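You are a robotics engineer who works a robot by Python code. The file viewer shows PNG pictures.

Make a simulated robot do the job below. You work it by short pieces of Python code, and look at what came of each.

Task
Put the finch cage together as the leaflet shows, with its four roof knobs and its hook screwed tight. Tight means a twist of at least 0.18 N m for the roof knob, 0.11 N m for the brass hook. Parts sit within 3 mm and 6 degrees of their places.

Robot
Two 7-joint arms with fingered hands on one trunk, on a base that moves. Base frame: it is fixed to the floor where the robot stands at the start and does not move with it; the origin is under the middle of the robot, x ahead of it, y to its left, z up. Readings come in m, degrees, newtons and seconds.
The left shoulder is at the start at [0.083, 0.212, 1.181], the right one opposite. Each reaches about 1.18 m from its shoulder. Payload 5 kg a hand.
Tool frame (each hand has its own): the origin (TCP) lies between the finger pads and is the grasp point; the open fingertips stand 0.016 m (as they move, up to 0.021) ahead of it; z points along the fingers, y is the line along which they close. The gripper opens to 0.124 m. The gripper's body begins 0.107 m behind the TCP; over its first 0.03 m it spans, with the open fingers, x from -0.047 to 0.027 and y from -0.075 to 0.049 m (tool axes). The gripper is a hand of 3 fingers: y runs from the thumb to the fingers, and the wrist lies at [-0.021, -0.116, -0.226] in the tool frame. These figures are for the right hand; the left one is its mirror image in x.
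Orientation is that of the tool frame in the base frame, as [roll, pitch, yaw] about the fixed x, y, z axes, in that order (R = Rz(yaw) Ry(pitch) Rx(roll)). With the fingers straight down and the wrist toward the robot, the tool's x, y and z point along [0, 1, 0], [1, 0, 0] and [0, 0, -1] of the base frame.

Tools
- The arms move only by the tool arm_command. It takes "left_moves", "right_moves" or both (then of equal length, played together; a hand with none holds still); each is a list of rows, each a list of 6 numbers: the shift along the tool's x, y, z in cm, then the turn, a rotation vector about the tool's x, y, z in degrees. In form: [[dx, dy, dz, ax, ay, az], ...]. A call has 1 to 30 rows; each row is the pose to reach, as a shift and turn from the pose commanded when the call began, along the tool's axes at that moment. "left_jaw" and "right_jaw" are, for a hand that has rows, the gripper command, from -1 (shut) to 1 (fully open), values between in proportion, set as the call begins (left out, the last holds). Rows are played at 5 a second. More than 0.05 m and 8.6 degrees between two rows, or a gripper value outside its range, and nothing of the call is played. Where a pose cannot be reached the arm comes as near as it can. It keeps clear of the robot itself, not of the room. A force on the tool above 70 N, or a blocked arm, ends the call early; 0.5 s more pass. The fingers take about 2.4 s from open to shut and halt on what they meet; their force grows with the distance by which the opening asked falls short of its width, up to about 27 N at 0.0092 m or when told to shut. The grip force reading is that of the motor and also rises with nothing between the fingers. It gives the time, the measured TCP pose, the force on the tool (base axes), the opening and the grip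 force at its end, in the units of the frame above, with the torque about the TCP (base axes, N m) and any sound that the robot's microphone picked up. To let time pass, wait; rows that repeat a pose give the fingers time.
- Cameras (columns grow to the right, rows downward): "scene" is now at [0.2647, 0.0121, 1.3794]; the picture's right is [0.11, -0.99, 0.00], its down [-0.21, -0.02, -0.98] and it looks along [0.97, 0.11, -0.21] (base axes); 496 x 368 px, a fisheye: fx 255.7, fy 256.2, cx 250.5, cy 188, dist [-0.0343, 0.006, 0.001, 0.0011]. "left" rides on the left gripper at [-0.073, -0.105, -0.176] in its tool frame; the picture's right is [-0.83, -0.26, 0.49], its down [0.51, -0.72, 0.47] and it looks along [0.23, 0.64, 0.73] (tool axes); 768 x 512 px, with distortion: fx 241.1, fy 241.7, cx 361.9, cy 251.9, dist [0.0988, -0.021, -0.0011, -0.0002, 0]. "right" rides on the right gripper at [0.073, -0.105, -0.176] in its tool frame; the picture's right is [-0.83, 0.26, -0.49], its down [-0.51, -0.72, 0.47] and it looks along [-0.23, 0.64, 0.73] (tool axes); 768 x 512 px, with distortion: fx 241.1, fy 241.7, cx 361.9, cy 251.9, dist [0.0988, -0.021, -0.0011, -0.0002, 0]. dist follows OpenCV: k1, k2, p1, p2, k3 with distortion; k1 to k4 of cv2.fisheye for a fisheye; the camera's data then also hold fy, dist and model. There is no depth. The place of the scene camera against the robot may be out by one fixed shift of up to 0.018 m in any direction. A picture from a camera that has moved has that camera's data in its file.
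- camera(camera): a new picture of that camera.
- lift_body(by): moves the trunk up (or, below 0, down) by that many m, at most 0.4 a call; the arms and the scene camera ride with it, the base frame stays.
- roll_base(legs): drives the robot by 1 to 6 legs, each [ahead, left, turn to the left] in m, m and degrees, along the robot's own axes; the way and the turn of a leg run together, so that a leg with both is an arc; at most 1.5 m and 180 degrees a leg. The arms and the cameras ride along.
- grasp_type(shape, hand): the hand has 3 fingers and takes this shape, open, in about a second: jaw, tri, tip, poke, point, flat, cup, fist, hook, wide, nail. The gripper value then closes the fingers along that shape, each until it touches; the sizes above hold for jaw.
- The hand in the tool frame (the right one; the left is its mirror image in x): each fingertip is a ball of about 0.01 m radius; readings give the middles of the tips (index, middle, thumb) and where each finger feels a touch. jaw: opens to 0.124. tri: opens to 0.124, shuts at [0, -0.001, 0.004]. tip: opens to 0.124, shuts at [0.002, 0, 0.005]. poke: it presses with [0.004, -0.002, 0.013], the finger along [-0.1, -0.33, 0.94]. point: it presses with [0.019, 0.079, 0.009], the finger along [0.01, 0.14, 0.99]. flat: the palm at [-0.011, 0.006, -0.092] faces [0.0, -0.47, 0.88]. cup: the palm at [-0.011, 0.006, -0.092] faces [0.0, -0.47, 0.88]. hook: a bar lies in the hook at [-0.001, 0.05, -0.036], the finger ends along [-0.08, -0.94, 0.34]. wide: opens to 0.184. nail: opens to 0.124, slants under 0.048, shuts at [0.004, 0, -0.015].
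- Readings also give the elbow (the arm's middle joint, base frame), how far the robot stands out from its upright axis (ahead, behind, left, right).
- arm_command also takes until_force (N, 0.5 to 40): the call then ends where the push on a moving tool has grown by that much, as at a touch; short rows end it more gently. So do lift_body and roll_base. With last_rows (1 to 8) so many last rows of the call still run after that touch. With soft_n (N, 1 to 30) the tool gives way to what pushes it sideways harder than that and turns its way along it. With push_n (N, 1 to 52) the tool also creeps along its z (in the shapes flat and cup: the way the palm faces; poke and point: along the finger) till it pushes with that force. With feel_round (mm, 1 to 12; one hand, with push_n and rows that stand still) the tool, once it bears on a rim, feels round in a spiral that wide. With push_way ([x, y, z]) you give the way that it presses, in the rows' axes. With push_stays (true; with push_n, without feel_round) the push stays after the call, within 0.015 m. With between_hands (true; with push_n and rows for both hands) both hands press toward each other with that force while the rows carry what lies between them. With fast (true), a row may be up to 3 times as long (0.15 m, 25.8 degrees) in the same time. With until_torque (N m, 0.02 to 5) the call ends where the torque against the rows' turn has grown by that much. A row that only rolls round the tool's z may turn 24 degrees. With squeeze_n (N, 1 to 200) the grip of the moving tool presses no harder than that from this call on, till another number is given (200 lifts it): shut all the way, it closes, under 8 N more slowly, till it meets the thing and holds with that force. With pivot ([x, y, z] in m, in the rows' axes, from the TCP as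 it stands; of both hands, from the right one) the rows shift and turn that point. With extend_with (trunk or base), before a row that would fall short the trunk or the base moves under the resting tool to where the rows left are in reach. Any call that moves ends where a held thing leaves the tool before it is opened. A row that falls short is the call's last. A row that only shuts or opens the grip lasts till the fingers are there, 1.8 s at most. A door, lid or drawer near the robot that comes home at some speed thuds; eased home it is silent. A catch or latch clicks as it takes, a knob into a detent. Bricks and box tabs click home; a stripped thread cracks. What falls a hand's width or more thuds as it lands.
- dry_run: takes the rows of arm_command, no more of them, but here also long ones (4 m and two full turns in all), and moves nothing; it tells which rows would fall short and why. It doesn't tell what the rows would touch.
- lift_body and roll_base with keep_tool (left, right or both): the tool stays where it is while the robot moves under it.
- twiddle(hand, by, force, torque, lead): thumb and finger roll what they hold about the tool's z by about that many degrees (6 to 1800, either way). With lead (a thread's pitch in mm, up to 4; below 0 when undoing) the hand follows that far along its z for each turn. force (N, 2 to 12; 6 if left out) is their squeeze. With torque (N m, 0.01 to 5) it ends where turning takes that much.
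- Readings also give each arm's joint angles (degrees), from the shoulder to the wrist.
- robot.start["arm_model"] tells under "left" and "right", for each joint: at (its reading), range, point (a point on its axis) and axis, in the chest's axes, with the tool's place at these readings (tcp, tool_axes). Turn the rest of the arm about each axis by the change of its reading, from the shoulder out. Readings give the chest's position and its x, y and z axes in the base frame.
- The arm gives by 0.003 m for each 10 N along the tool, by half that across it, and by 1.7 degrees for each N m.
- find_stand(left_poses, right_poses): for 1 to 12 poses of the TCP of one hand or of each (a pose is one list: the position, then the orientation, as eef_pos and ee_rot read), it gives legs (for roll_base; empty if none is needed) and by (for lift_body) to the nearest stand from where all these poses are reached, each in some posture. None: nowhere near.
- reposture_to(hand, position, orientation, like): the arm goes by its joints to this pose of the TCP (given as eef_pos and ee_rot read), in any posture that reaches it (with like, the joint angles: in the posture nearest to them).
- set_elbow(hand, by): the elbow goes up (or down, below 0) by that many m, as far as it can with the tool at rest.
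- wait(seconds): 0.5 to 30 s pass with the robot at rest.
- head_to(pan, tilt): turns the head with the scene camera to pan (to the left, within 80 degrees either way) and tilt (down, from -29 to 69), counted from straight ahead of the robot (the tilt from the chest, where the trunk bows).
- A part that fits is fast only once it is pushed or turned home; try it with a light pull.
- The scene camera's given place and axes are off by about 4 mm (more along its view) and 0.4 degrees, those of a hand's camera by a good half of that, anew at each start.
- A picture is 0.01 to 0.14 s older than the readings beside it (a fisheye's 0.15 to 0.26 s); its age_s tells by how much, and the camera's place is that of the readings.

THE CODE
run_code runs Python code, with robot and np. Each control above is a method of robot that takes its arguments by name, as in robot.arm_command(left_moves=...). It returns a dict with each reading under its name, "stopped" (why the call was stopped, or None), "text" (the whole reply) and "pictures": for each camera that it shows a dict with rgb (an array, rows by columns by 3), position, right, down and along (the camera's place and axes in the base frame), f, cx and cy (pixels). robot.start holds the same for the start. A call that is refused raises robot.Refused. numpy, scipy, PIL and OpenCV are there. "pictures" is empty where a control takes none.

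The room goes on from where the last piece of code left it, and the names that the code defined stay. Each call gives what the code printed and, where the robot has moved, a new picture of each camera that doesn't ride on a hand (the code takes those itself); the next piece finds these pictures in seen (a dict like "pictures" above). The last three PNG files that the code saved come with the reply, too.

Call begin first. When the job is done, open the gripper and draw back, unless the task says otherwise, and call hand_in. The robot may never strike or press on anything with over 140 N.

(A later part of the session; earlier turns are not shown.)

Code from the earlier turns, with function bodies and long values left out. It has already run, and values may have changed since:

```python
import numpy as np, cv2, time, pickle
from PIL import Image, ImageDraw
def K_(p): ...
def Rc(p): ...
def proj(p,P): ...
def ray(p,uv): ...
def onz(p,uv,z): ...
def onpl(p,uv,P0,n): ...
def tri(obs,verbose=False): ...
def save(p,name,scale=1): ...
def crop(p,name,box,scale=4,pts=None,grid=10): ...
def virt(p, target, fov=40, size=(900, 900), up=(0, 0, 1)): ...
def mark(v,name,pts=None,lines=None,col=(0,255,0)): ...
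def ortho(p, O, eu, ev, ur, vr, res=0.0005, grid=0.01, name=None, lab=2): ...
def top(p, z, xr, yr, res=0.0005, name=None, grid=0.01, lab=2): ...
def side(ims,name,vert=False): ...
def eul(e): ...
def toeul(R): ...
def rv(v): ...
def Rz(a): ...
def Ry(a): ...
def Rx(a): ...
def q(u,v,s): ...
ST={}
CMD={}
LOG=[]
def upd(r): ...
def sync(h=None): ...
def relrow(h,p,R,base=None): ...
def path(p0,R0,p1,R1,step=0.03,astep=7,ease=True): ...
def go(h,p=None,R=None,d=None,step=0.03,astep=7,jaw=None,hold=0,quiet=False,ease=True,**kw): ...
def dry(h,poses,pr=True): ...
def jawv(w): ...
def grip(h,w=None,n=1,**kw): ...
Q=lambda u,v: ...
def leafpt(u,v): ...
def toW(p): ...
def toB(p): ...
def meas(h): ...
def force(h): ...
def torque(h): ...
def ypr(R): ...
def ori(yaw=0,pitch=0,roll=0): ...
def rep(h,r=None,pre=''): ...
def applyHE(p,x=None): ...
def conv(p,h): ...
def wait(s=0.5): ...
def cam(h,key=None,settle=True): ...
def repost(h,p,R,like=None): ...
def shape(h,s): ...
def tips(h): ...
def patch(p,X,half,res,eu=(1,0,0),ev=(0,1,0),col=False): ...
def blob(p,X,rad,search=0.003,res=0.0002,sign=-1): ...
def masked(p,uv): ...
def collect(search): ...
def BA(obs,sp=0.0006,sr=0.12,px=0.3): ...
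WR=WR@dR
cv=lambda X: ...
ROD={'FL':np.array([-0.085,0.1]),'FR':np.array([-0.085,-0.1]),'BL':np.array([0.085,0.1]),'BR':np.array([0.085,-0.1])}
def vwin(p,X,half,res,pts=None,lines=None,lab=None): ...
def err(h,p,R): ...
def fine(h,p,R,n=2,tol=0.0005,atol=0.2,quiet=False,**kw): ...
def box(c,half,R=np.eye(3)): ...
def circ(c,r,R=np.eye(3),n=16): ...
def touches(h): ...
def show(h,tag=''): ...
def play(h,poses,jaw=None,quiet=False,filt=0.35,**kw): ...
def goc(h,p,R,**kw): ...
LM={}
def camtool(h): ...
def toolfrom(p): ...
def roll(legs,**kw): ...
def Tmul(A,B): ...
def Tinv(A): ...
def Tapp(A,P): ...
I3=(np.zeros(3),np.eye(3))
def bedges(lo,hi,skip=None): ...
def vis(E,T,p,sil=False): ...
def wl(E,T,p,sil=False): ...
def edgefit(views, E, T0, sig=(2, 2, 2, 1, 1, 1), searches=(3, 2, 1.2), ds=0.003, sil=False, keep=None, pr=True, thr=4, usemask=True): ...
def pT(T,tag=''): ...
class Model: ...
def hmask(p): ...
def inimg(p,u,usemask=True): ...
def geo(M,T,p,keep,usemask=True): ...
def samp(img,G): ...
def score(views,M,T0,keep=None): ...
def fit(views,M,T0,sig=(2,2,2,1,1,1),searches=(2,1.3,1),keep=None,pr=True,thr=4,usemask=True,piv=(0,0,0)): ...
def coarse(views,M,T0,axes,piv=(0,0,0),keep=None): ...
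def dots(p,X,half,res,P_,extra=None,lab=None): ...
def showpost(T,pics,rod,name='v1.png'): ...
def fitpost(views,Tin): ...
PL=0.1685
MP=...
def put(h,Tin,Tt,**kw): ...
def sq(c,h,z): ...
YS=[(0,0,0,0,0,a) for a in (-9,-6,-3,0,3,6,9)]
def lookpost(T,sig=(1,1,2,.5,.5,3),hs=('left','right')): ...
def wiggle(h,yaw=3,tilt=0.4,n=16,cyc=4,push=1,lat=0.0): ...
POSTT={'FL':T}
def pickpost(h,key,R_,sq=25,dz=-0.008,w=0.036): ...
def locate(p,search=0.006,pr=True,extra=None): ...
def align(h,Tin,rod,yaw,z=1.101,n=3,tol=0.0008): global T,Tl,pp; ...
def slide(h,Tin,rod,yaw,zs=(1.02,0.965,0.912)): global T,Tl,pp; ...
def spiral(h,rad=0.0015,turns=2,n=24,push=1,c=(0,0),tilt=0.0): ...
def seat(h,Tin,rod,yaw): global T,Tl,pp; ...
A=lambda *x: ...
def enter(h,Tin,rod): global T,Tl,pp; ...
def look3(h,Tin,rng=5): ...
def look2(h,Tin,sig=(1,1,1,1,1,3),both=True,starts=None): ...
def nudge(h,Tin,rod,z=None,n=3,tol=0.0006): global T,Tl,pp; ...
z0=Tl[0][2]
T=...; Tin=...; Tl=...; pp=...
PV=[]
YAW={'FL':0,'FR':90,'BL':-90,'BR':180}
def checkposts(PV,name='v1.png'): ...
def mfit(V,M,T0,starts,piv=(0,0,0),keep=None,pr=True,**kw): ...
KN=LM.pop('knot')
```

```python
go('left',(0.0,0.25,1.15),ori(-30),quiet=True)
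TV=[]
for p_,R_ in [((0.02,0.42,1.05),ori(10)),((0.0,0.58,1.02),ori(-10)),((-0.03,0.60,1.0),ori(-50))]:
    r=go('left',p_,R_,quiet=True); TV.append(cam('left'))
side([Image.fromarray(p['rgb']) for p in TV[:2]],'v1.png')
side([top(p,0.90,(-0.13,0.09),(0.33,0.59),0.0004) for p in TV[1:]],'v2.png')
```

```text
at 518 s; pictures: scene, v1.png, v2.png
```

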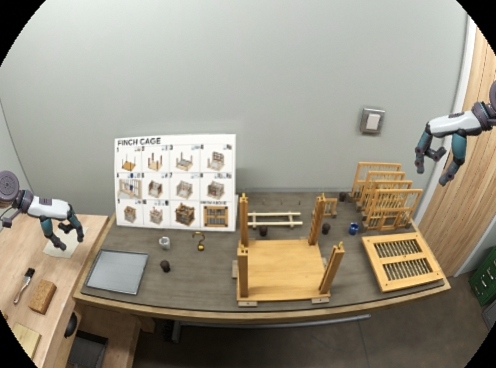

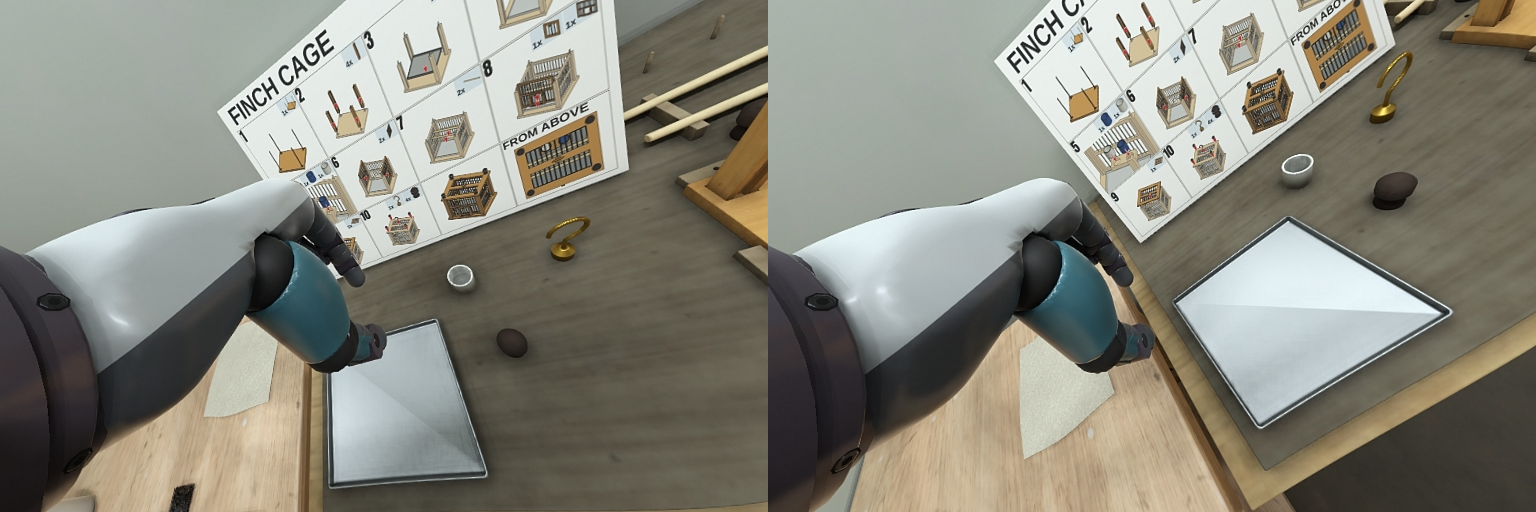

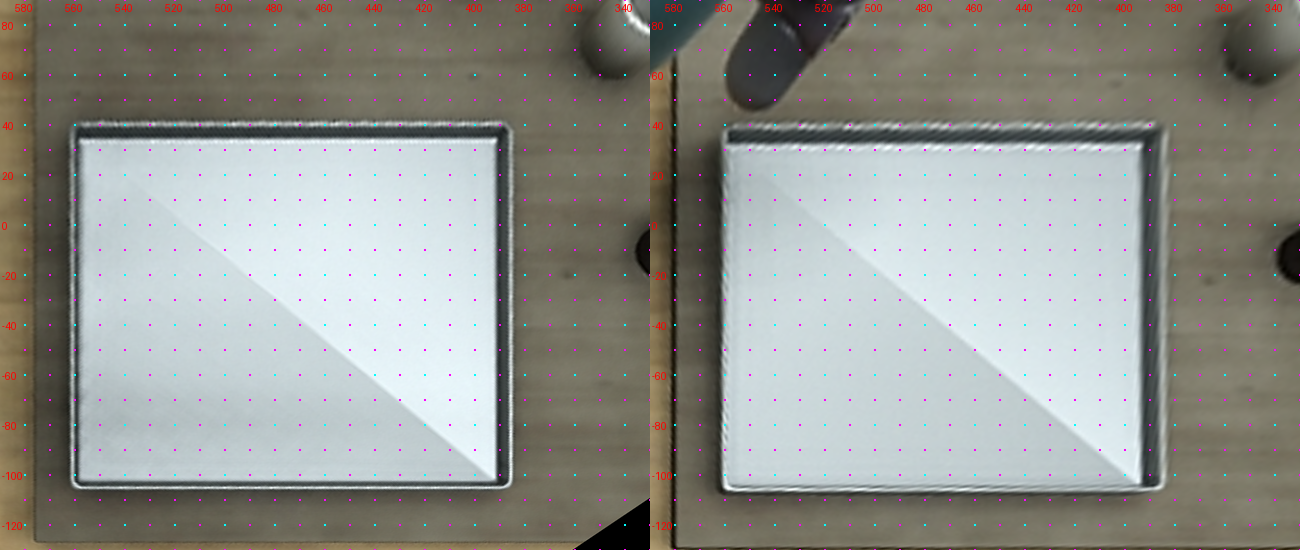

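```python
def rect(ha,hb,z):
    P_=[np.array([a*ha,b*hb,z]) for a,b in ((1,1),(1,-1),(-1,-1),(-1,1))]; return list(zip(P_,P_[1:]+P_[:1]))
for ha,hb in [(0.0725,0.0875),(0.073,0.088),(0.0735,0.0885)]:
    MT=Model([],edges=rect(ha,hb,0)+rect(ha-0.0015,hb-0.0015,0),ds=0.004)
    Tt=fit([(p,I3) for p in TV],MT,(A(-0.0325,0.473,0.901),np.eye(3)),sig=(2,2,3,.05,.05,1)); pT(Tt); print(score([(p,I3) for p in TV],MT,Tt))
MT=Model([],edges=rect(0.073,0.088,0)+rect(0.0715,0.0865,0),ds=0.004)
go('left',(-0.032,0.473,1.0),ori(0),quiet=True)
shape('left','wide'); print(ST['left_fingertips'])
for j in (0.8,0.65,0.55):
    play('left',[CMD['left']]*3,jaw=j,quiet=True); print(j,ST['left_gripper_width'],ST['left_fingertips'])
p=cam('left'); s=cam('scene',None,False)
side([Image.fromarray(p['rgb']),vwin(s,meas('left')[0],0.2,0.0008)[0]],'v1.png')
side([vwin(TV[2],A(-0.1055,0.56,0.897),0.02,0.0001)[0],vwin(TV[2],A(-0.1055,0.385,0.897),0.02,0.0001)[0],vwin(TV[0],A(-0.1055,0.385,0.897),0.02,0.0001)[0]],'v2.png')
```

```text
fit n [(249, 257), (316, 316), (273, 280)] med px 0.43 d [-0.54  0.54  0.58] [-0.03 -0.   -0.  ]
 [-33.  473.5 901.6] [-0.03 -0.   -0.  ]
29.63544
fit n [(252, 258), (317, 318), (280, 280)] med px 0.27 d [-0.03  0.79  0.26] [-0.    0.    0.02]
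 [-32.5 473.8 901.3] [-0.    0.    0.02]
31.879875
fit n [(247, 260), (317, 320), (282, 282)] med px 0.27 d [ 0.28  0.63 -1.16] [ 0.01 -0.    0.  ]
 [-32.2 473.6 899.8] [ 0.01 -0.    0.  ]
31.807003
L t=522 p=[-0.0327  0.4742  0.9999] o=[-0.2  0.1  0.2] F=[-0.7 -0.6 -0.6] T=[0.   0.02 0.  ] w=0.1759 g=0.0 elb=[-0.5   0.76  1.3 ]
[[-0.0084, 0.0982, -0.0151], [0.0162, 0.0964, -0.0156], [0.0016, -0.1022, -0.0179]]
0.8 0.1667 [[-0.0076, 0.092, -0.0096], [0.0154, 0.0918, -0.0092], [0.0, -0.0942, -0.0105]]
0.65 0.1516 [[-0.0087, 0.0845, -0.0048], [0.0168, 0.0858, -0.0042], [-0.0002, -0.0864, -0.0064]]
0.55 0.1398 [[-0.0085, 0.0796, 0.0002], [0.0143, 0.0805, -0.0003], [-0.0004, -0.0823, -0.0033]]
at 527 s; pictures: scene, v1.png, v2.png
```

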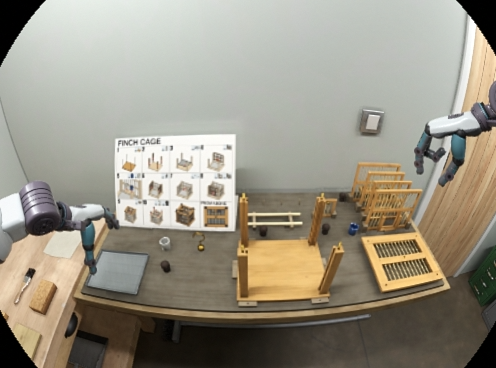

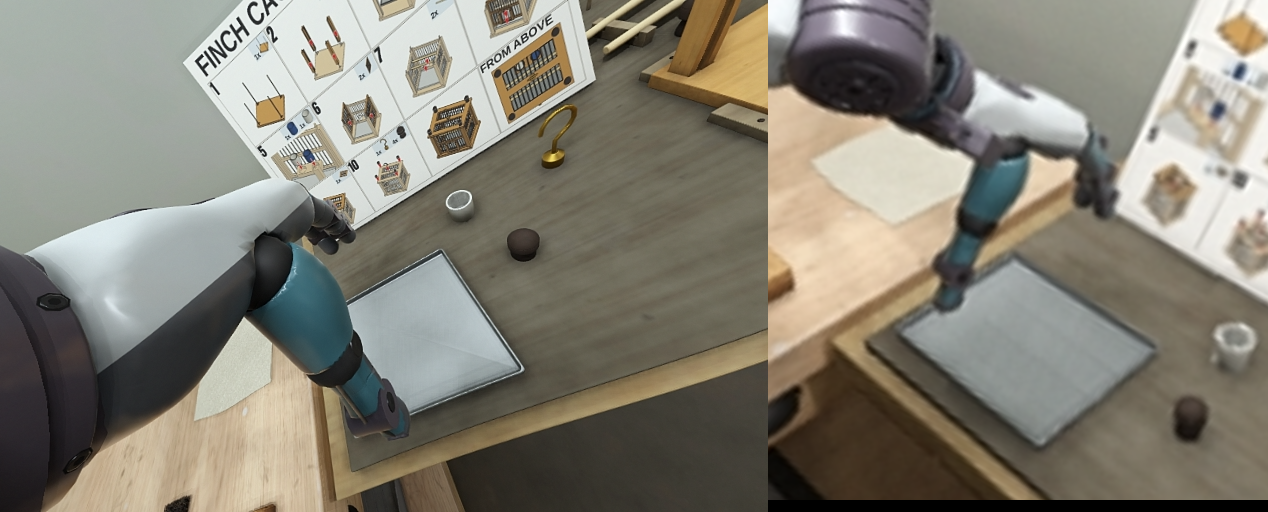

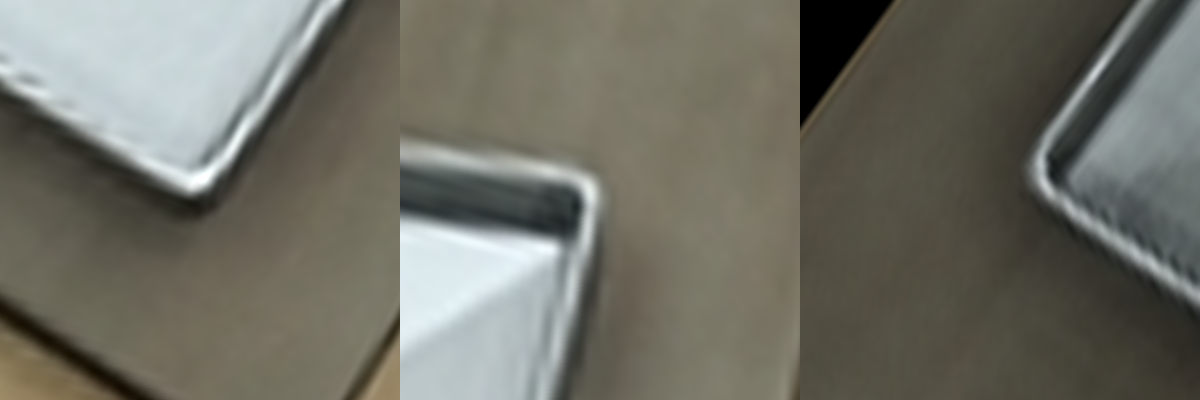

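```python
go('left',(-0.03,0.40,1.16),ori(0),quiet=True)
go('left',(0.03,0.16,1.16),ori(0),quiet=True)
r=dry('right',[(A(0.10,-0.08,1.26),ori(75,55))],False); print(r['text'][:100])
go('right',(0.10,-0.08,1.26),ori(75,55),quiet=True)
HV=[]
for yaw in (0,-50,-95,50):
    go('left',(0.03,0.16,1.16),ori(yaw),quiet=True,astep=8)
    p=cam('right'); HV.append(p)
def toolview(p,h,name=None):
    tp,tR=p['tools'][h]; c=tR.T@(p['position']-tp); print('cam in tool',c)
    if abs(c[0])>abs(c[1]+0.08): return ortho(p,tp+tR@A(-0.07*(1 if h=='left' else -1)*0,0,0),tR[:,1],tR[:,2],(-0.24,0.12),(-0.32,0.04),0.0005,0.01,name)
    return ortho(p,tp+tR@A(0,-0.1,0),tR[:,0],tR[:,2],(-0.16,0.16),(-0.32,0.04),0.0005,0.01,name)
side([toolview(HV[0],'left'),toolview(HV[2],'left')],'v1.png')
side([Image.fromarray(p['rgb']) for p in (HV[1],HV[3])],'v2.png')
```

```text
every row is in reach
right fingertips at the last pose, as now bent (base frame): [[0.9, -0.073, 1.
cam in tool [-0.4163 -0.0482 -0.1179]
cam in tool [-0.0165  0.4197 -0.1148]
at 546 s; pictures: scene, v1.png, v2.png
```

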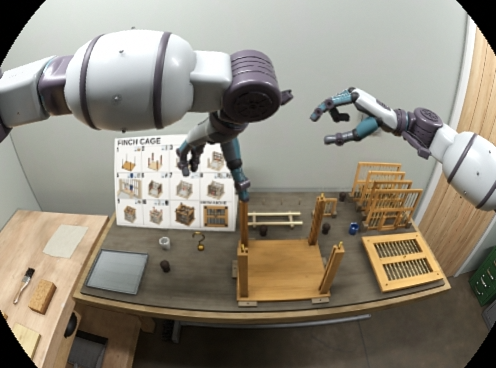

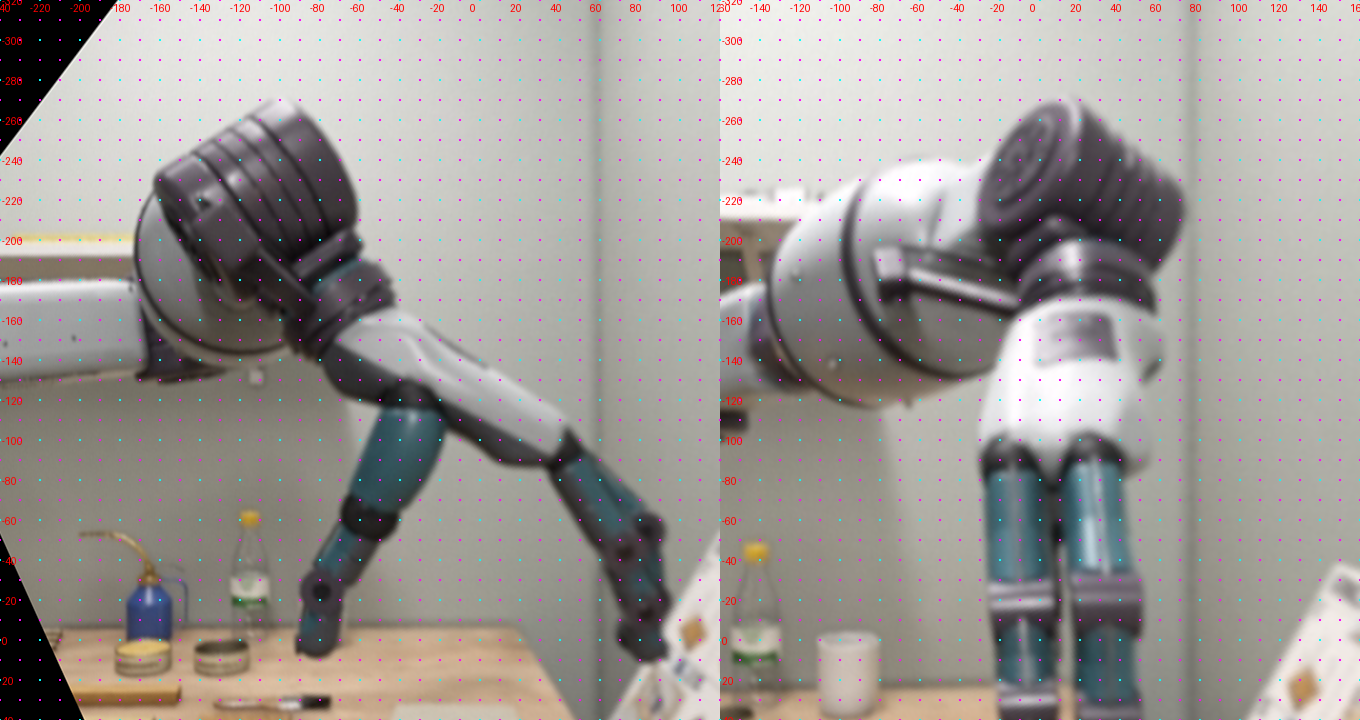

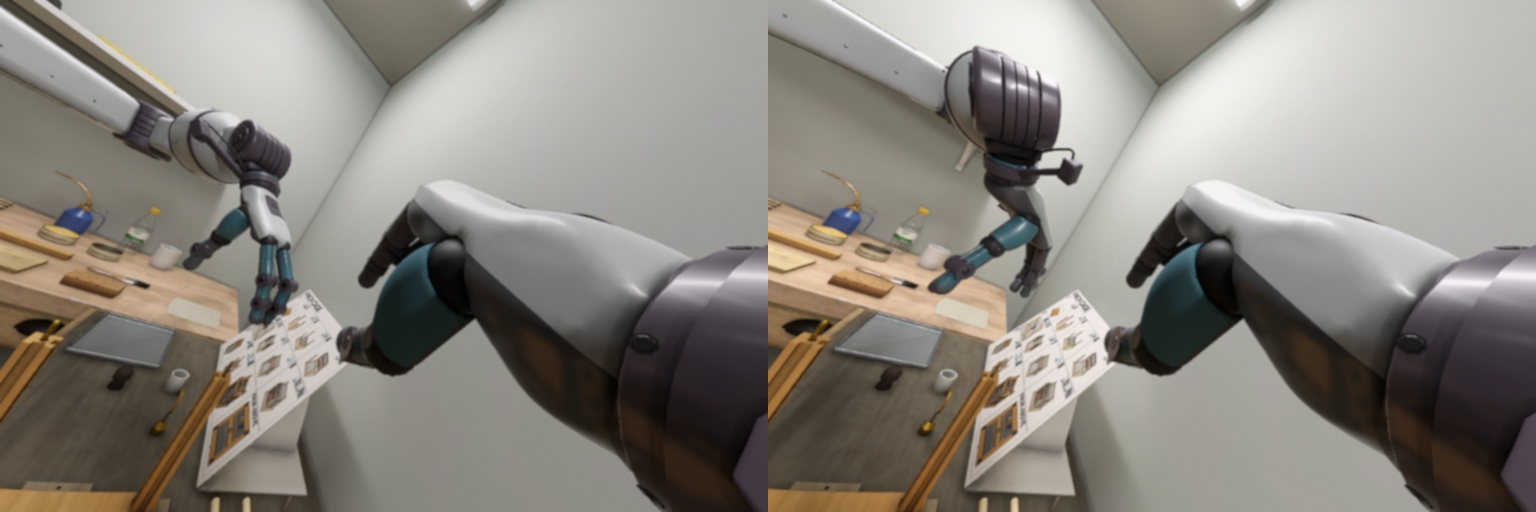

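```python
lib9 = r'''
AM=robot.start['arm_model']
def fk(h,q=None,chest=None):
    m=AM[h]; q=np.array(ST[h+'_joint angles'] if q is None else q,float)
    cp,cA=chest or (np.array(ST['chest position']),np.array(ST['chest axes']).T)
    T=(toW(cp),WR.T@cA); pts=[]; axs=[]
    for i in range(7):
        P_=np.array(m['point'][i]); a=np.array(m['axis'][i]); a=a/np.linalg.norm(a)
        pts.append(Tapp(T,P_)); axs.append(T[1]@a)
        R=rv(a*(q[i]-m['at'][i])); T=Tmul(T,(P_-R@P_,R))
    return np.array(pts),np.array(axs),(Tapp(T,m['tcp']),T[1]@np.array(m['tool_axes']).T)
HS=[((0.021,-0.116,-0.226),0.058),((0.021,-0.07,-0.175),0.037),((0.005,-0.05,-0.145),0.024),((0.035,-0.05,-0.145),0.024),
    ((-0.003,-0.012,-0.125),0.021),((0.036,-0.012,-0.125),0.021),((-0.008,0.028,-0.102),0.018),((0.03,0.028,-0.102),0.018),
    ((-0.072,-0.113,-0.185),0.021),((-0.05,-0.1,-0.182),0.011),((-0.03,-0.09,-0.178),0.011),((0,-0.035,-0.10),0.02)]
FS=[(0.06,0.045),(0.10,0.058),(0.135,0.064),(0.17,0.055),(0.22,0.042),(0.27,0.04),(0.33,0.042),(0.39,0.048),(0.44,0.058)]
def handsph(h,T):
    sx=1 if h=='left' else -1
    return [(Tapp(T,np.array(c)*[sx,1,1]),r) for c,r in HS]
def armsph(h,q=None,T=None):
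    P_,ax,Tt=fk(h,q); w=P_[5]; d=P_[4]-w; d/=np.linalg.norm(d)
    return handsph(h,T or Tt)+[(w+d*s,r) for s,r in FS]+[(P_[3],0.06)]
def drawsph(p,S,name=None,scale=1.5):
    im=Image.fromarray(p['rgb']).resize((int(p['rgb'].shape[1]*scale),int(p['rgb'].shape[0]*scale)),Image.LANCZOS); d=ImageDraw.Draw(im)
    for c,r in S:
        v=c-p['position']; D=np.linalg.norm(v); v/=D; e1=np.cross(v,[0.1,0.2,1]); e1/=np.linalg.norm(e1); e2=np.cross(v,e1); k=r/np.sqrt(max(1-(r/D)**2,1e-3))
        q=proj(p,[c+k*(np.cos(t)*e1+np.sin(t)*e2) for t in np.linspace(0,6.283,30)])*scale
        if np.abs(q).max()<3000: d.line([tuple(t) for t in q],fill=(0,255,0))
    if name: im.save(name)
    return im
def boxdist(c,lo,hi): return np.linalg.norm(np.maximum(np.maximum(np.array(lo)-c,c-np.array(hi)),0))
OB={}
for k,xy in ROD.items():
    OB['post'+k]=((xy[0]-.01,xy[1]-.01,0.9),(xy[0]+.01,xy[1]+.01,1.071)); OB['rod'+k]=((xy[0]-.003,xy[1]-.003,1.07),(xy[0]+.003,xy[1]+.003,1.093))
OB['wall']=((0.378,-2,0),(1,2,3)); OB['table']=((-0.15,-0.53,0),(0.378,0.59,0.892)); OB['switch']=((0.36,-0.40,1.14),(0.38,-0.305,1.24))
OB['rack']=((0.14,-0.5,0.89),(0.33,-0.30,1.062))
for i in range(9): OB['leaf%d'%i]=((0.152+i*0.0167,0.125,0.89),(0.378,0.56,0.898+(i+1)*0.0287))
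def clear(S,n=3,skip=()):
    out=sorted([(round(boxdist(c,*b)-r,3),i,k) for i,(c,r) in enumerate(S) for k,b in OB.items() if k not in skip]); return [(float(a),b,c) for a,b,c in out[:n]]
'''
open('lib9.py','w').write(lib9); exec(lib9)
P_,ax,Tt_=fk('left'); print(Tt_[0],meas('left')[0],ypr(Tt_[1]),P_[3],toW(ST['left_elbow']))
S_=armsph('left',T=meas('left')); s=cam('scene')
drawsph(HV[3],S_,'v1.png'); drawsph(s,S_+armsph('right',T=meas('right')),'v2.png',2.5)
```

```text
[0.0295 0.1591 1.1599] [0.0302 0.1594 1.1605] [ 0.0437  0.0545 49.8446] [-0.179   0.5073  1.4454] [-0.1771  0.5081  1.446 ]
at 546 s; pictures: scene, v1.png, v2.png
```

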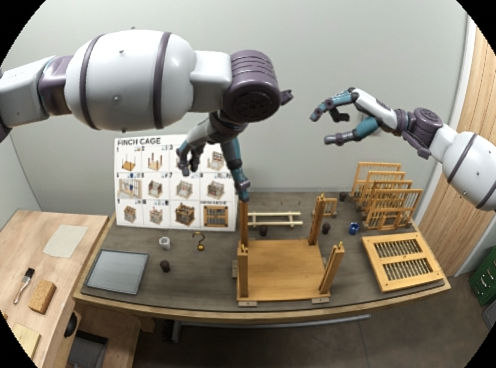

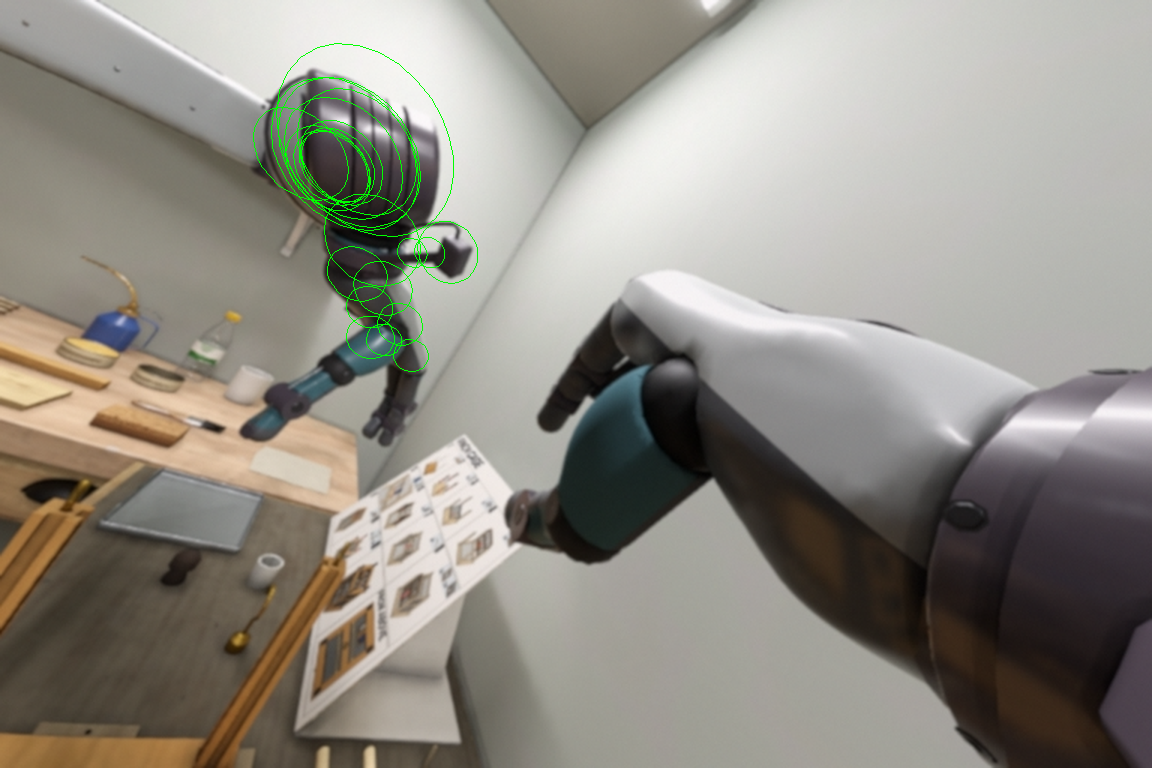

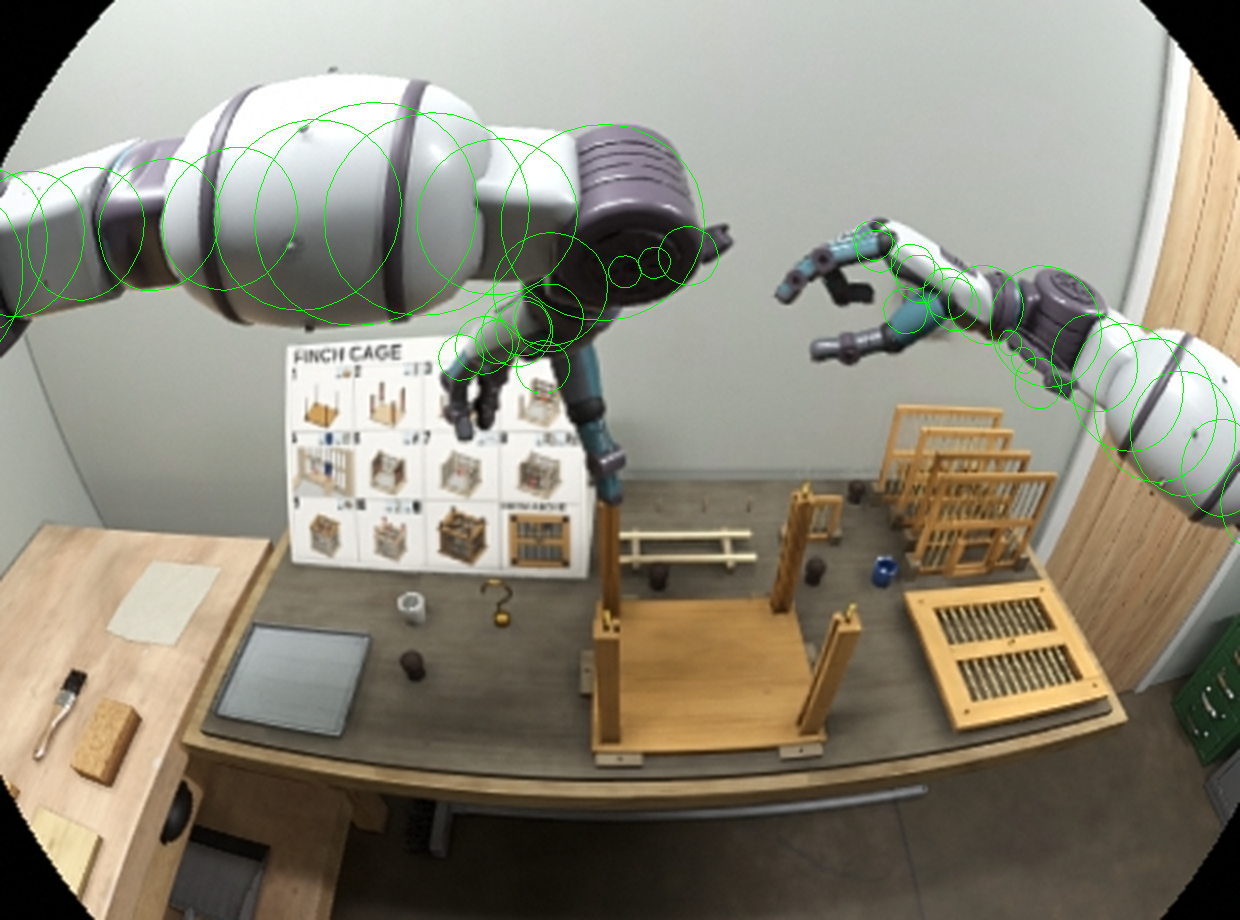

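```python
FS=[(0.05,0.048),(0.105,0.062),(0.135,0.072),(0.17,0.072),(0.20,0.064),(0.25,0.045),(0.3,0.042),(0.35,0.045),(0.40,0.05),(0.44,0.058)]
go('right',(0.0,-0.3,1.2),ori(60,30),quiet=True)
go('left',(-0.03,0.35,1.16),ori(0),quiet=True)
Rt=ori(0,0.7)
go('left',(-0.032,0.472,1.0),Rt,quiet=True,jaw=0.72)
goc('left',(-0.032,0.472,0.925),Rt); print(tips('left'),ST['left_fingertips'],clear(armsph('left')))
p=cam('left')
im,v=vwin(p,A(-0.05,0.46,0.91),0.12,0.0003,list(tips('left')),[(Tapp(Tt,a),Tapp(Tt,b)) for a,b in rect(0.073,0.088,0.001)]); im.save('v1.png')
r=go('left',d=(0,0,-0.04),step=0.002,until_force=2.5,ease=False); print(tips('left'))
```

```text
L t=556 p=[-0.0322  0.4709  0.9259] o=[-0.3 -0.6 -0.2] F=[-0.4 -0.3  1.1] T=[-0.03 -0.01  0.02] w=0.1583 g=0.0 elb=[-0.48  0.75  1.3 ]
[[ 0.0566  0.4616  0.9352]
 [ 0.0569  0.4857  0.9333]
 [-0.1228  0.4714  0.9337]] [[-0.0091, 0.0889, -0.0083], [0.0151, 0.0891, -0.0065], [0.0001, -0.0905, -0.0087]] [(0.113, 11, 'table'), (0.118, 6, 'table'), (0.118, 7, 'table')]
L t=560 p=[-0.0329  0.4727  0.8956] o=[-0.3 -0.6 -0.2] F=[0.7 0.  0.9] T=[0.01 0.01 0.02] w=0.1584 g=0.1 elb=[-0.47  0.75  1.3 ] STOP:stopped in row 17 (left hand): the force on the tool changed by as much as was asked; the commanded pose now lies on the row's line, as far along as the tool got |stopped in row 17 (left hand): the force on the tool changed by as much as was asked; the commanded pose now lies on the row's line, as far along as the tool got
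[[ 0.0559  0.4634  0.9049]
 [ 0.0565  0.4875  0.9046]
 [-0.1235  0.4732  0.9034]]
at 560 s; pictures: scene, v1.png
```

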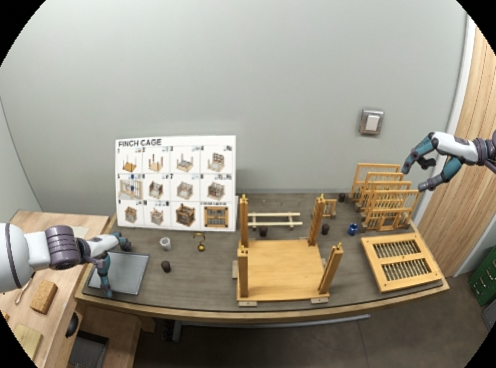

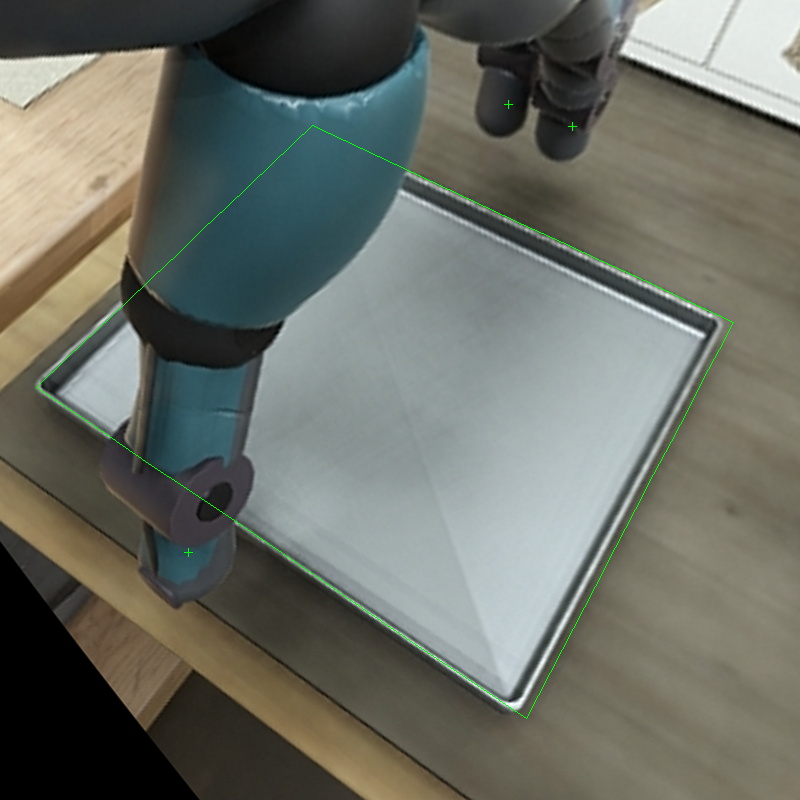

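```python
go('left',d=(0.0005,0,0.003),filt=0,jaw=0.64,hold=2); print(tips('left'))
r=play('left',[CMD['left']]*2,jaw=-1,squeeze_n=12); print(tips('left'))
p=cam('left')
r=go('left',d=(0,0,0.012),step=0.003,filt=0,hold=2); print(tips('left'))
p2=cam('left')
side([vwin(q_,A(-0.05,0.46,0.91),0.12,0.00035,list(tips('left')))[0] for q_ in (p,p2)],'v1.png')
```

```text
L t=561 p=[-0.0312  0.4723  0.8992] o=[-0.3 -0.6 -0.2] F=[-0.1  0.7  0.6] T=[ 0.01  0.01 -0.01] w=0.1514 g=2.6 elb=[-0.47  0.75  1.3 ] |left_mean force: [-0.1, 0.02, 0.14] |left_touch: [[-0.0081, 0.0739, -0.0027], None, [0.0008, -0.0739, -0.0042]]
[[ 0.0517  0.4641  0.9044]
 [ 0.0532  0.4875  0.9038]
 [-0.1142  0.4732  0.9035]]
L t=562 p=[-0.0315  0.4723  0.8994] o=[-0.3 -0.6 -0.2] F=[-0.2 -0.4  1.6] T=[-0.02  0.02  0.04] w=0.1495 g=11.9 elb=[-0.47  0.75  1.3 ] |left_mean force: [-0.42, -0.05, 1.28] |left_touch: [[-0.0085, 0.0749, -0.0033], [0.0148, 0.0769, -0.0011], [-0.0001, -0.0749, -0.0024]]
[[ 0.0508  0.4638  0.9045]
 [ 0.0515  0.4866  0.9028]
 [-0.1121  0.4729  0.9024]]
L t=564 p=[-0.0313  0.4717  0.9098] o=[-0.3 -0.6 -0.2] F=[-0.4  0.3 -0.9] T=[-0.   -0.01  0.02] w=0.1494 g=12.3 elb=[-0.47  0.75  1.3 ] |left_mean force: [-0.08, -0.11, -0.59] |left_touch: [[-0.0085, 0.075, -0.0034], [0.0148, 0.0752, -0.0029], [0.0, -0.0717, -0.0031]]
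[[ 0.0504  0.4615  0.9159]
 [ 0.0517  0.486   0.9132]
 [-0.1114  0.4717  0.9123]]
at 565 s; pictures: scene, v1.png
```

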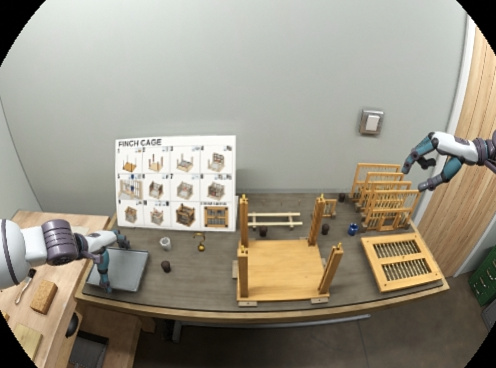

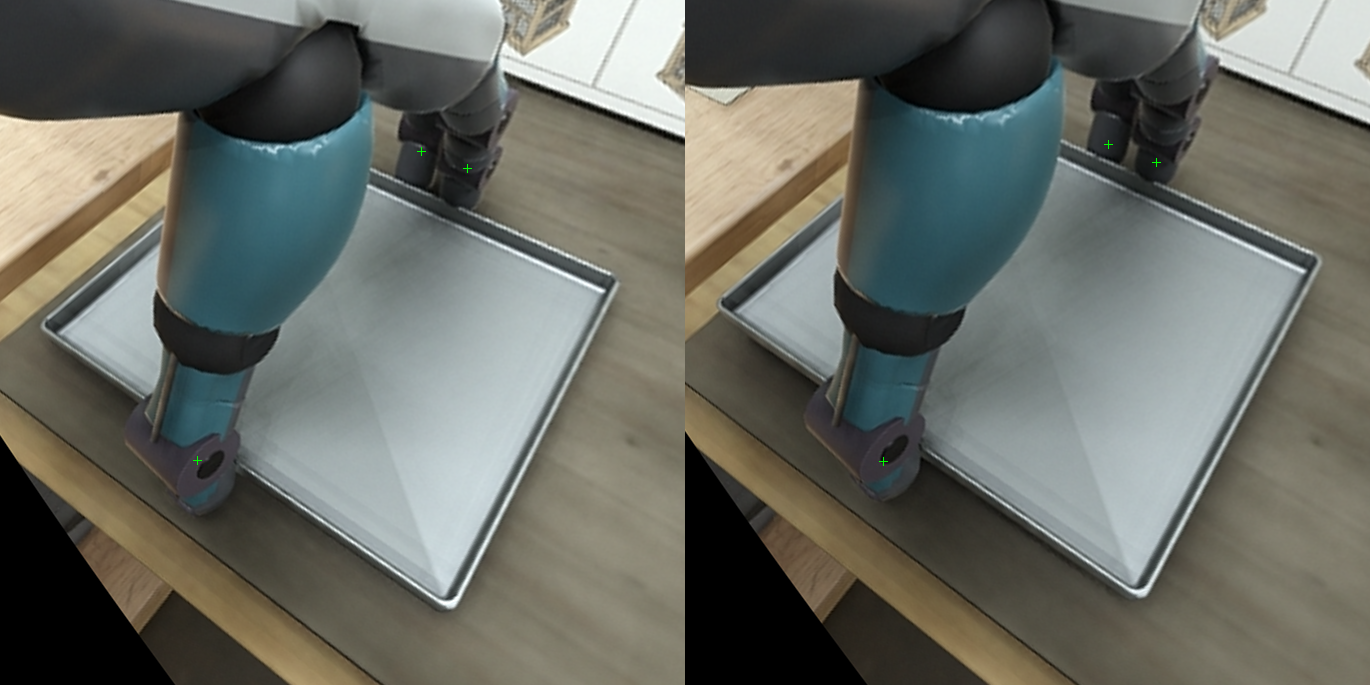

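```python
TS=[(0,0,0,0,0,0)]+[tuple(np.eye(6)[i]*s*v) for i,v in enumerate((1.5,1.5,2,1,1,1)) for s in (-1,1)]
Tl=toolfrom(p); Tin=Tmul(Tinv(Tl),(A(-0.031,0.4738,0.9013),np.eye(3)))
Tin=mfit([(p,Tl)],MT,Tin,TS,sig=(2,2,1,1,1,1)); pT(Tin,'before')
Tl=toolfrom(p2); Tin=mfit([(p2,Tl)],MT,Tin,TS,sig=(1,1,1,2,2,1)); pT(Tin,'lifted'); pT(Tmul(Tl,Tin))
wait(4); p3=cam('left'); Tl=toolfrom(p3); Tin=mfit([(p3,Tl)],MT,Tin,TS,sig=(1,1,1,2,2,1)); pT(Tin,'later'); rep('left')
dots(p3,A(-0.05,0.46,0.91),0.12,0.0003,MT.pts(Tmul(Tl,Tin),p3)).save('v1.png')
```

```text
score 10.33 fit n [(217, 229)] med px 0.25 d [ 0.04 -0.02 -0.07] [ 0.06 -0.02  0.01]
before [ 2.9  1.6 -0.9] [-179.39   -0.73   89.74]
score 10.07 fit n [(214, 229)] med px 0.15 d [0.04 0.02 0.03] [-0.11  0.15  0.03]
lifted [ 3.   1.8 -1.4] [-179.79   -1.04   89.68]
 [-28.5 474.9 911.6] [-0.12  0.35  0.06]
score 10.67 fit n [(216, 229)] med px 0.13 d [ 0.02 -0.01 -0.03] [ 0.04 -0.03 -0.  ]
later [ 2.9  2.  -0.6] [179.8   -1.13  89.5 ]
L t=569 p=[-0.0312  0.4717  0.9096] o=[-0.3 -0.6 -0.2] F=[ 0.1  0.5 -1. ] T=[-0.01  0.01  0.01] w=0.1471 g=12.1 elb=[-0.47  0.75  1.3 ]
at 569 s; pictures: scene, v1.png
```

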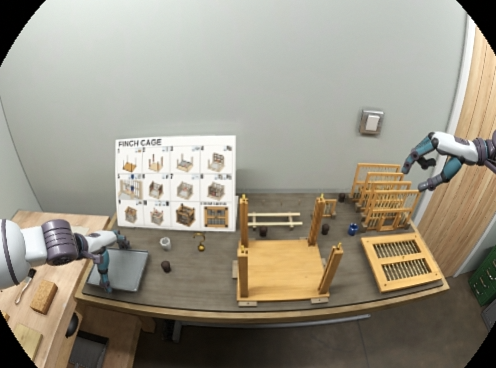

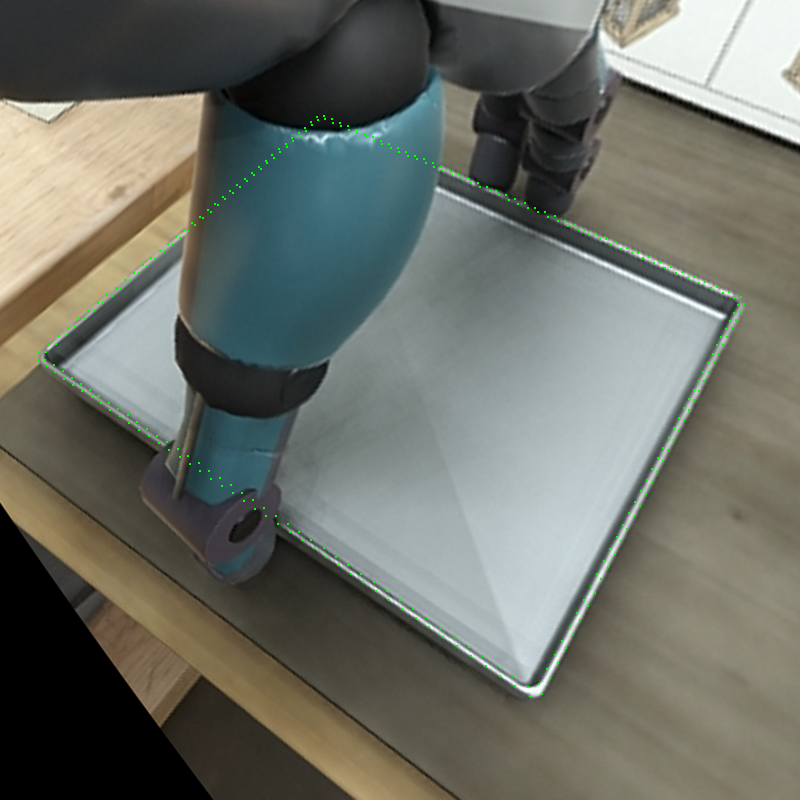

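```python
play('left',[CMD['left']],jaw=-1,squeeze_n=6)
for i in range(3):
    p3=cam('left'); Tl=toolfrom(p3); Tin=mfit([(p3,Tl)],MT,Tin,TS,sig=(1,1,1,2,2,1),pr=False); pT(Tin,str(ST['time'])); print(ST['left_gripper_width'],ST['left_grip_force'],ST['left_fingertips'],np.round(proj(p3,Tapp(Tmul(Tl,Tin),[(-0.073,-0.088,0),(0.073,-0.088,0),(-0.073,0.088,0)])),1).ravel())
    if i<2: wait(2.5)
```

```text
L t=570 p=[-0.0312  0.4717  0.9096] o=[-0.3 -0.6 -0.2] F=[-0.2  0.  -0.7] T=[ 0.    0.03 -0.01] w=0.1476 g=6.2 elb=[-0.47  0.75  1.3 ] |left_mean force: [-0.17, -0.29, -1.08] |left_touch: [[-0.0083, 0.075, -0.0029], [0.0147, 0.0754, -0.002], [-0.0002, -0.0722, -0.0047]]
570.5 [ 2.8  1.7 -0.4] [179.13  -0.77  89.5 ]
0.1475 6.3 [[-0.0081, 0.0826, -0.0043], [0.0159, 0.0834, -0.0019], [-0.0006, -0.0814, -0.0027]] [514.5 338.9 410.8 195.9 281.1 447.9]
573.5 [ 2.8  1.6 -0.6] [179.05  -0.98  89.52]
0.1479 6.1 [[-0.0081, 0.0822, -0.0039], [0.0159, 0.0834, -0.0019], [-0.0006, -0.0814, -0.0027]] [514.6 339.  410.9 196.  280.8 448.2]
576.5 [ 3.2  1.6 -0.5] [179.36  -0.91  89.82]
0.1476 6.1 [[-0.0081, 0.0822, -0.0039], [0.0159, 0.0834, -0.0019], [-0.0006, -0.0814, -0.0027]] [513.9 340.6 411.3 196.5 279.6 447.7]
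at 577 s; pictures: scene
```

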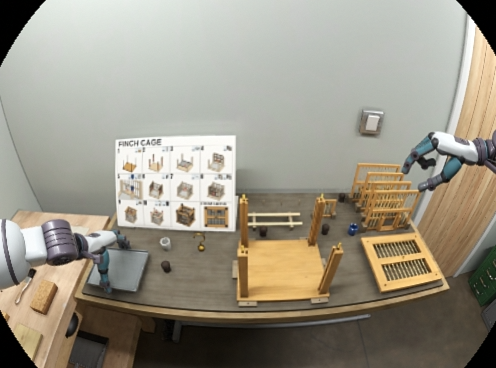

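```python
CMD['left']=Tl
r=dry('left',[(A(-0.03,0.46,1.125),Rt),(A(0,0,1.125),Rt),(A(0,0,0.912),Rt)],False); print(r['text'][:100]); assert 'every row' in r['text']
go('left',(-0.025,0.46,1.125),step=0.02,quiet=True)
go('left',(-0.002,-0.003,1.125),step=0.025)
def looktray(Tin):
    a=locate(cam('left')); Tl=toolfrom(a); b=locate(cam('right',None,False)); V=[(a,Tl),(b,Tl)]
    Tin=mfit(V,MT,Tin,TS,sig=(1,1,1,2,2,1)); T=Tmul(Tl,Tin); pT(T,'tray'); pT(Tin); print(clear(armsph('left',T=Tl)))
    side([dots(q_,T[0],0.14,0.0004,MT.pts(T,q_)) for q_ in (a,b)],'v1.png'); return Tl,Tin,T
go('right',(0.03,-0.19,1.16),ori(75,30),quiet=True)
Tl,Tin,T=looktray(Tin)
```

```text
every row is in reach
left fingertips at the last pose, as now bent (base frame): [[0.871, -0.025, 0
L t=582 p=[-0.0176  0.2928  1.1223] o=[-0.4 -0.5 -0.3] F=[ 0.4 -0.3  0.9] T=[-0.01  0.03  0.  ] w=0.1356 g=0.0 elb=[-0.35  0.7   1.38] STOP:stopped in row 10 (left hand): the held thing left the tool; the commanded pose is now the measured one |stopped in row 10 (left hand): the held thing left the tool; the commanded pose is now the measured one
loc left [('s2', 0.0), ('s3', 0.1), ('s5', 0.1)] [0.3 0.1 0.2] [-0.    0.02 -0.01]
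loc right [('s2', 0.1), ('s3', 0.1), ('s4', 0.2), ('s5', 0.0), ('s6', 0.2)] [ 0.1  0.  -1.1] [-0.17  0.01 -0.05]
score 8.51 fit n [(175, 228), (205, 318)] med px 0.19 d [ 0.03  0.06 -0.06] [-0.07 -0.02 -0.08]
tray [ -16.1  295.8 1120.7] [-1.79  0.86 -1.73]
 [ 3.5  1.8 -0.1] [178.48  -1.13  91.44]
[(0.211, 11, 'rodFL'), (0.217, 6, 'rodBL'), (0.217, 11, 'postFL')]
at 585 s; pictures: scene, v1.png
```

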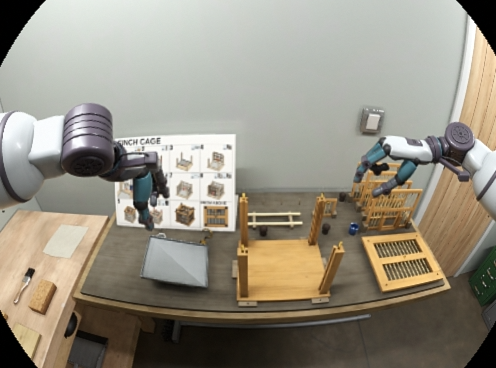

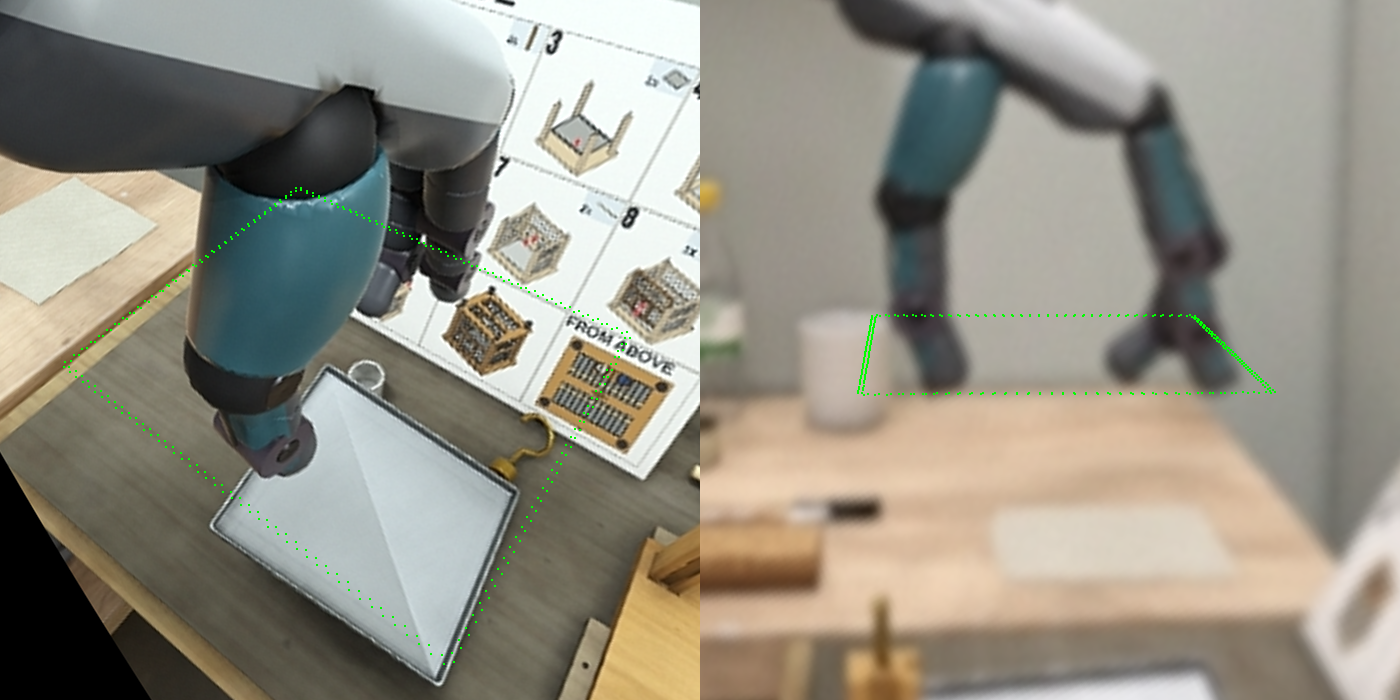

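```python
print(LOG[-2][-400:])
DV=[]
for p_,R_ in [((0.0,0.42,1.06),ori(-10)),((0.0,0.45,1.0),ori(-45)),((0.03,0.33,1.03),ori(35))]:
    go('left',p_,R_,quiet=True); DV.append(cam('left'))
side([vwin(p,A(0.0,0.29,0.91),0.15,0.0005)[0] for p in DV],'v1.png')
```

```text
00.0]
trunk travel left (down, up): [-0.492, 0.072]
robot x, y, heading: [0.1506, -0.0379, 7.0]
stands out: [0.713, 0.26, 0.712, 0.761]
chest position: [0.1851, -0.0309, 1.31]
chest axes: [[0.9273, 0.115, -0.3563], [-0.1236, 0.9923, -0.0014], [0.3534, 0.0453, 0.9344]]
head pan, tilt: [0.0, 35.0]
stopped in row 10 (left hand): the held thing left the tool; the commanded pose is now the measured one
at 596 s; pictures: scene, v1.png
```

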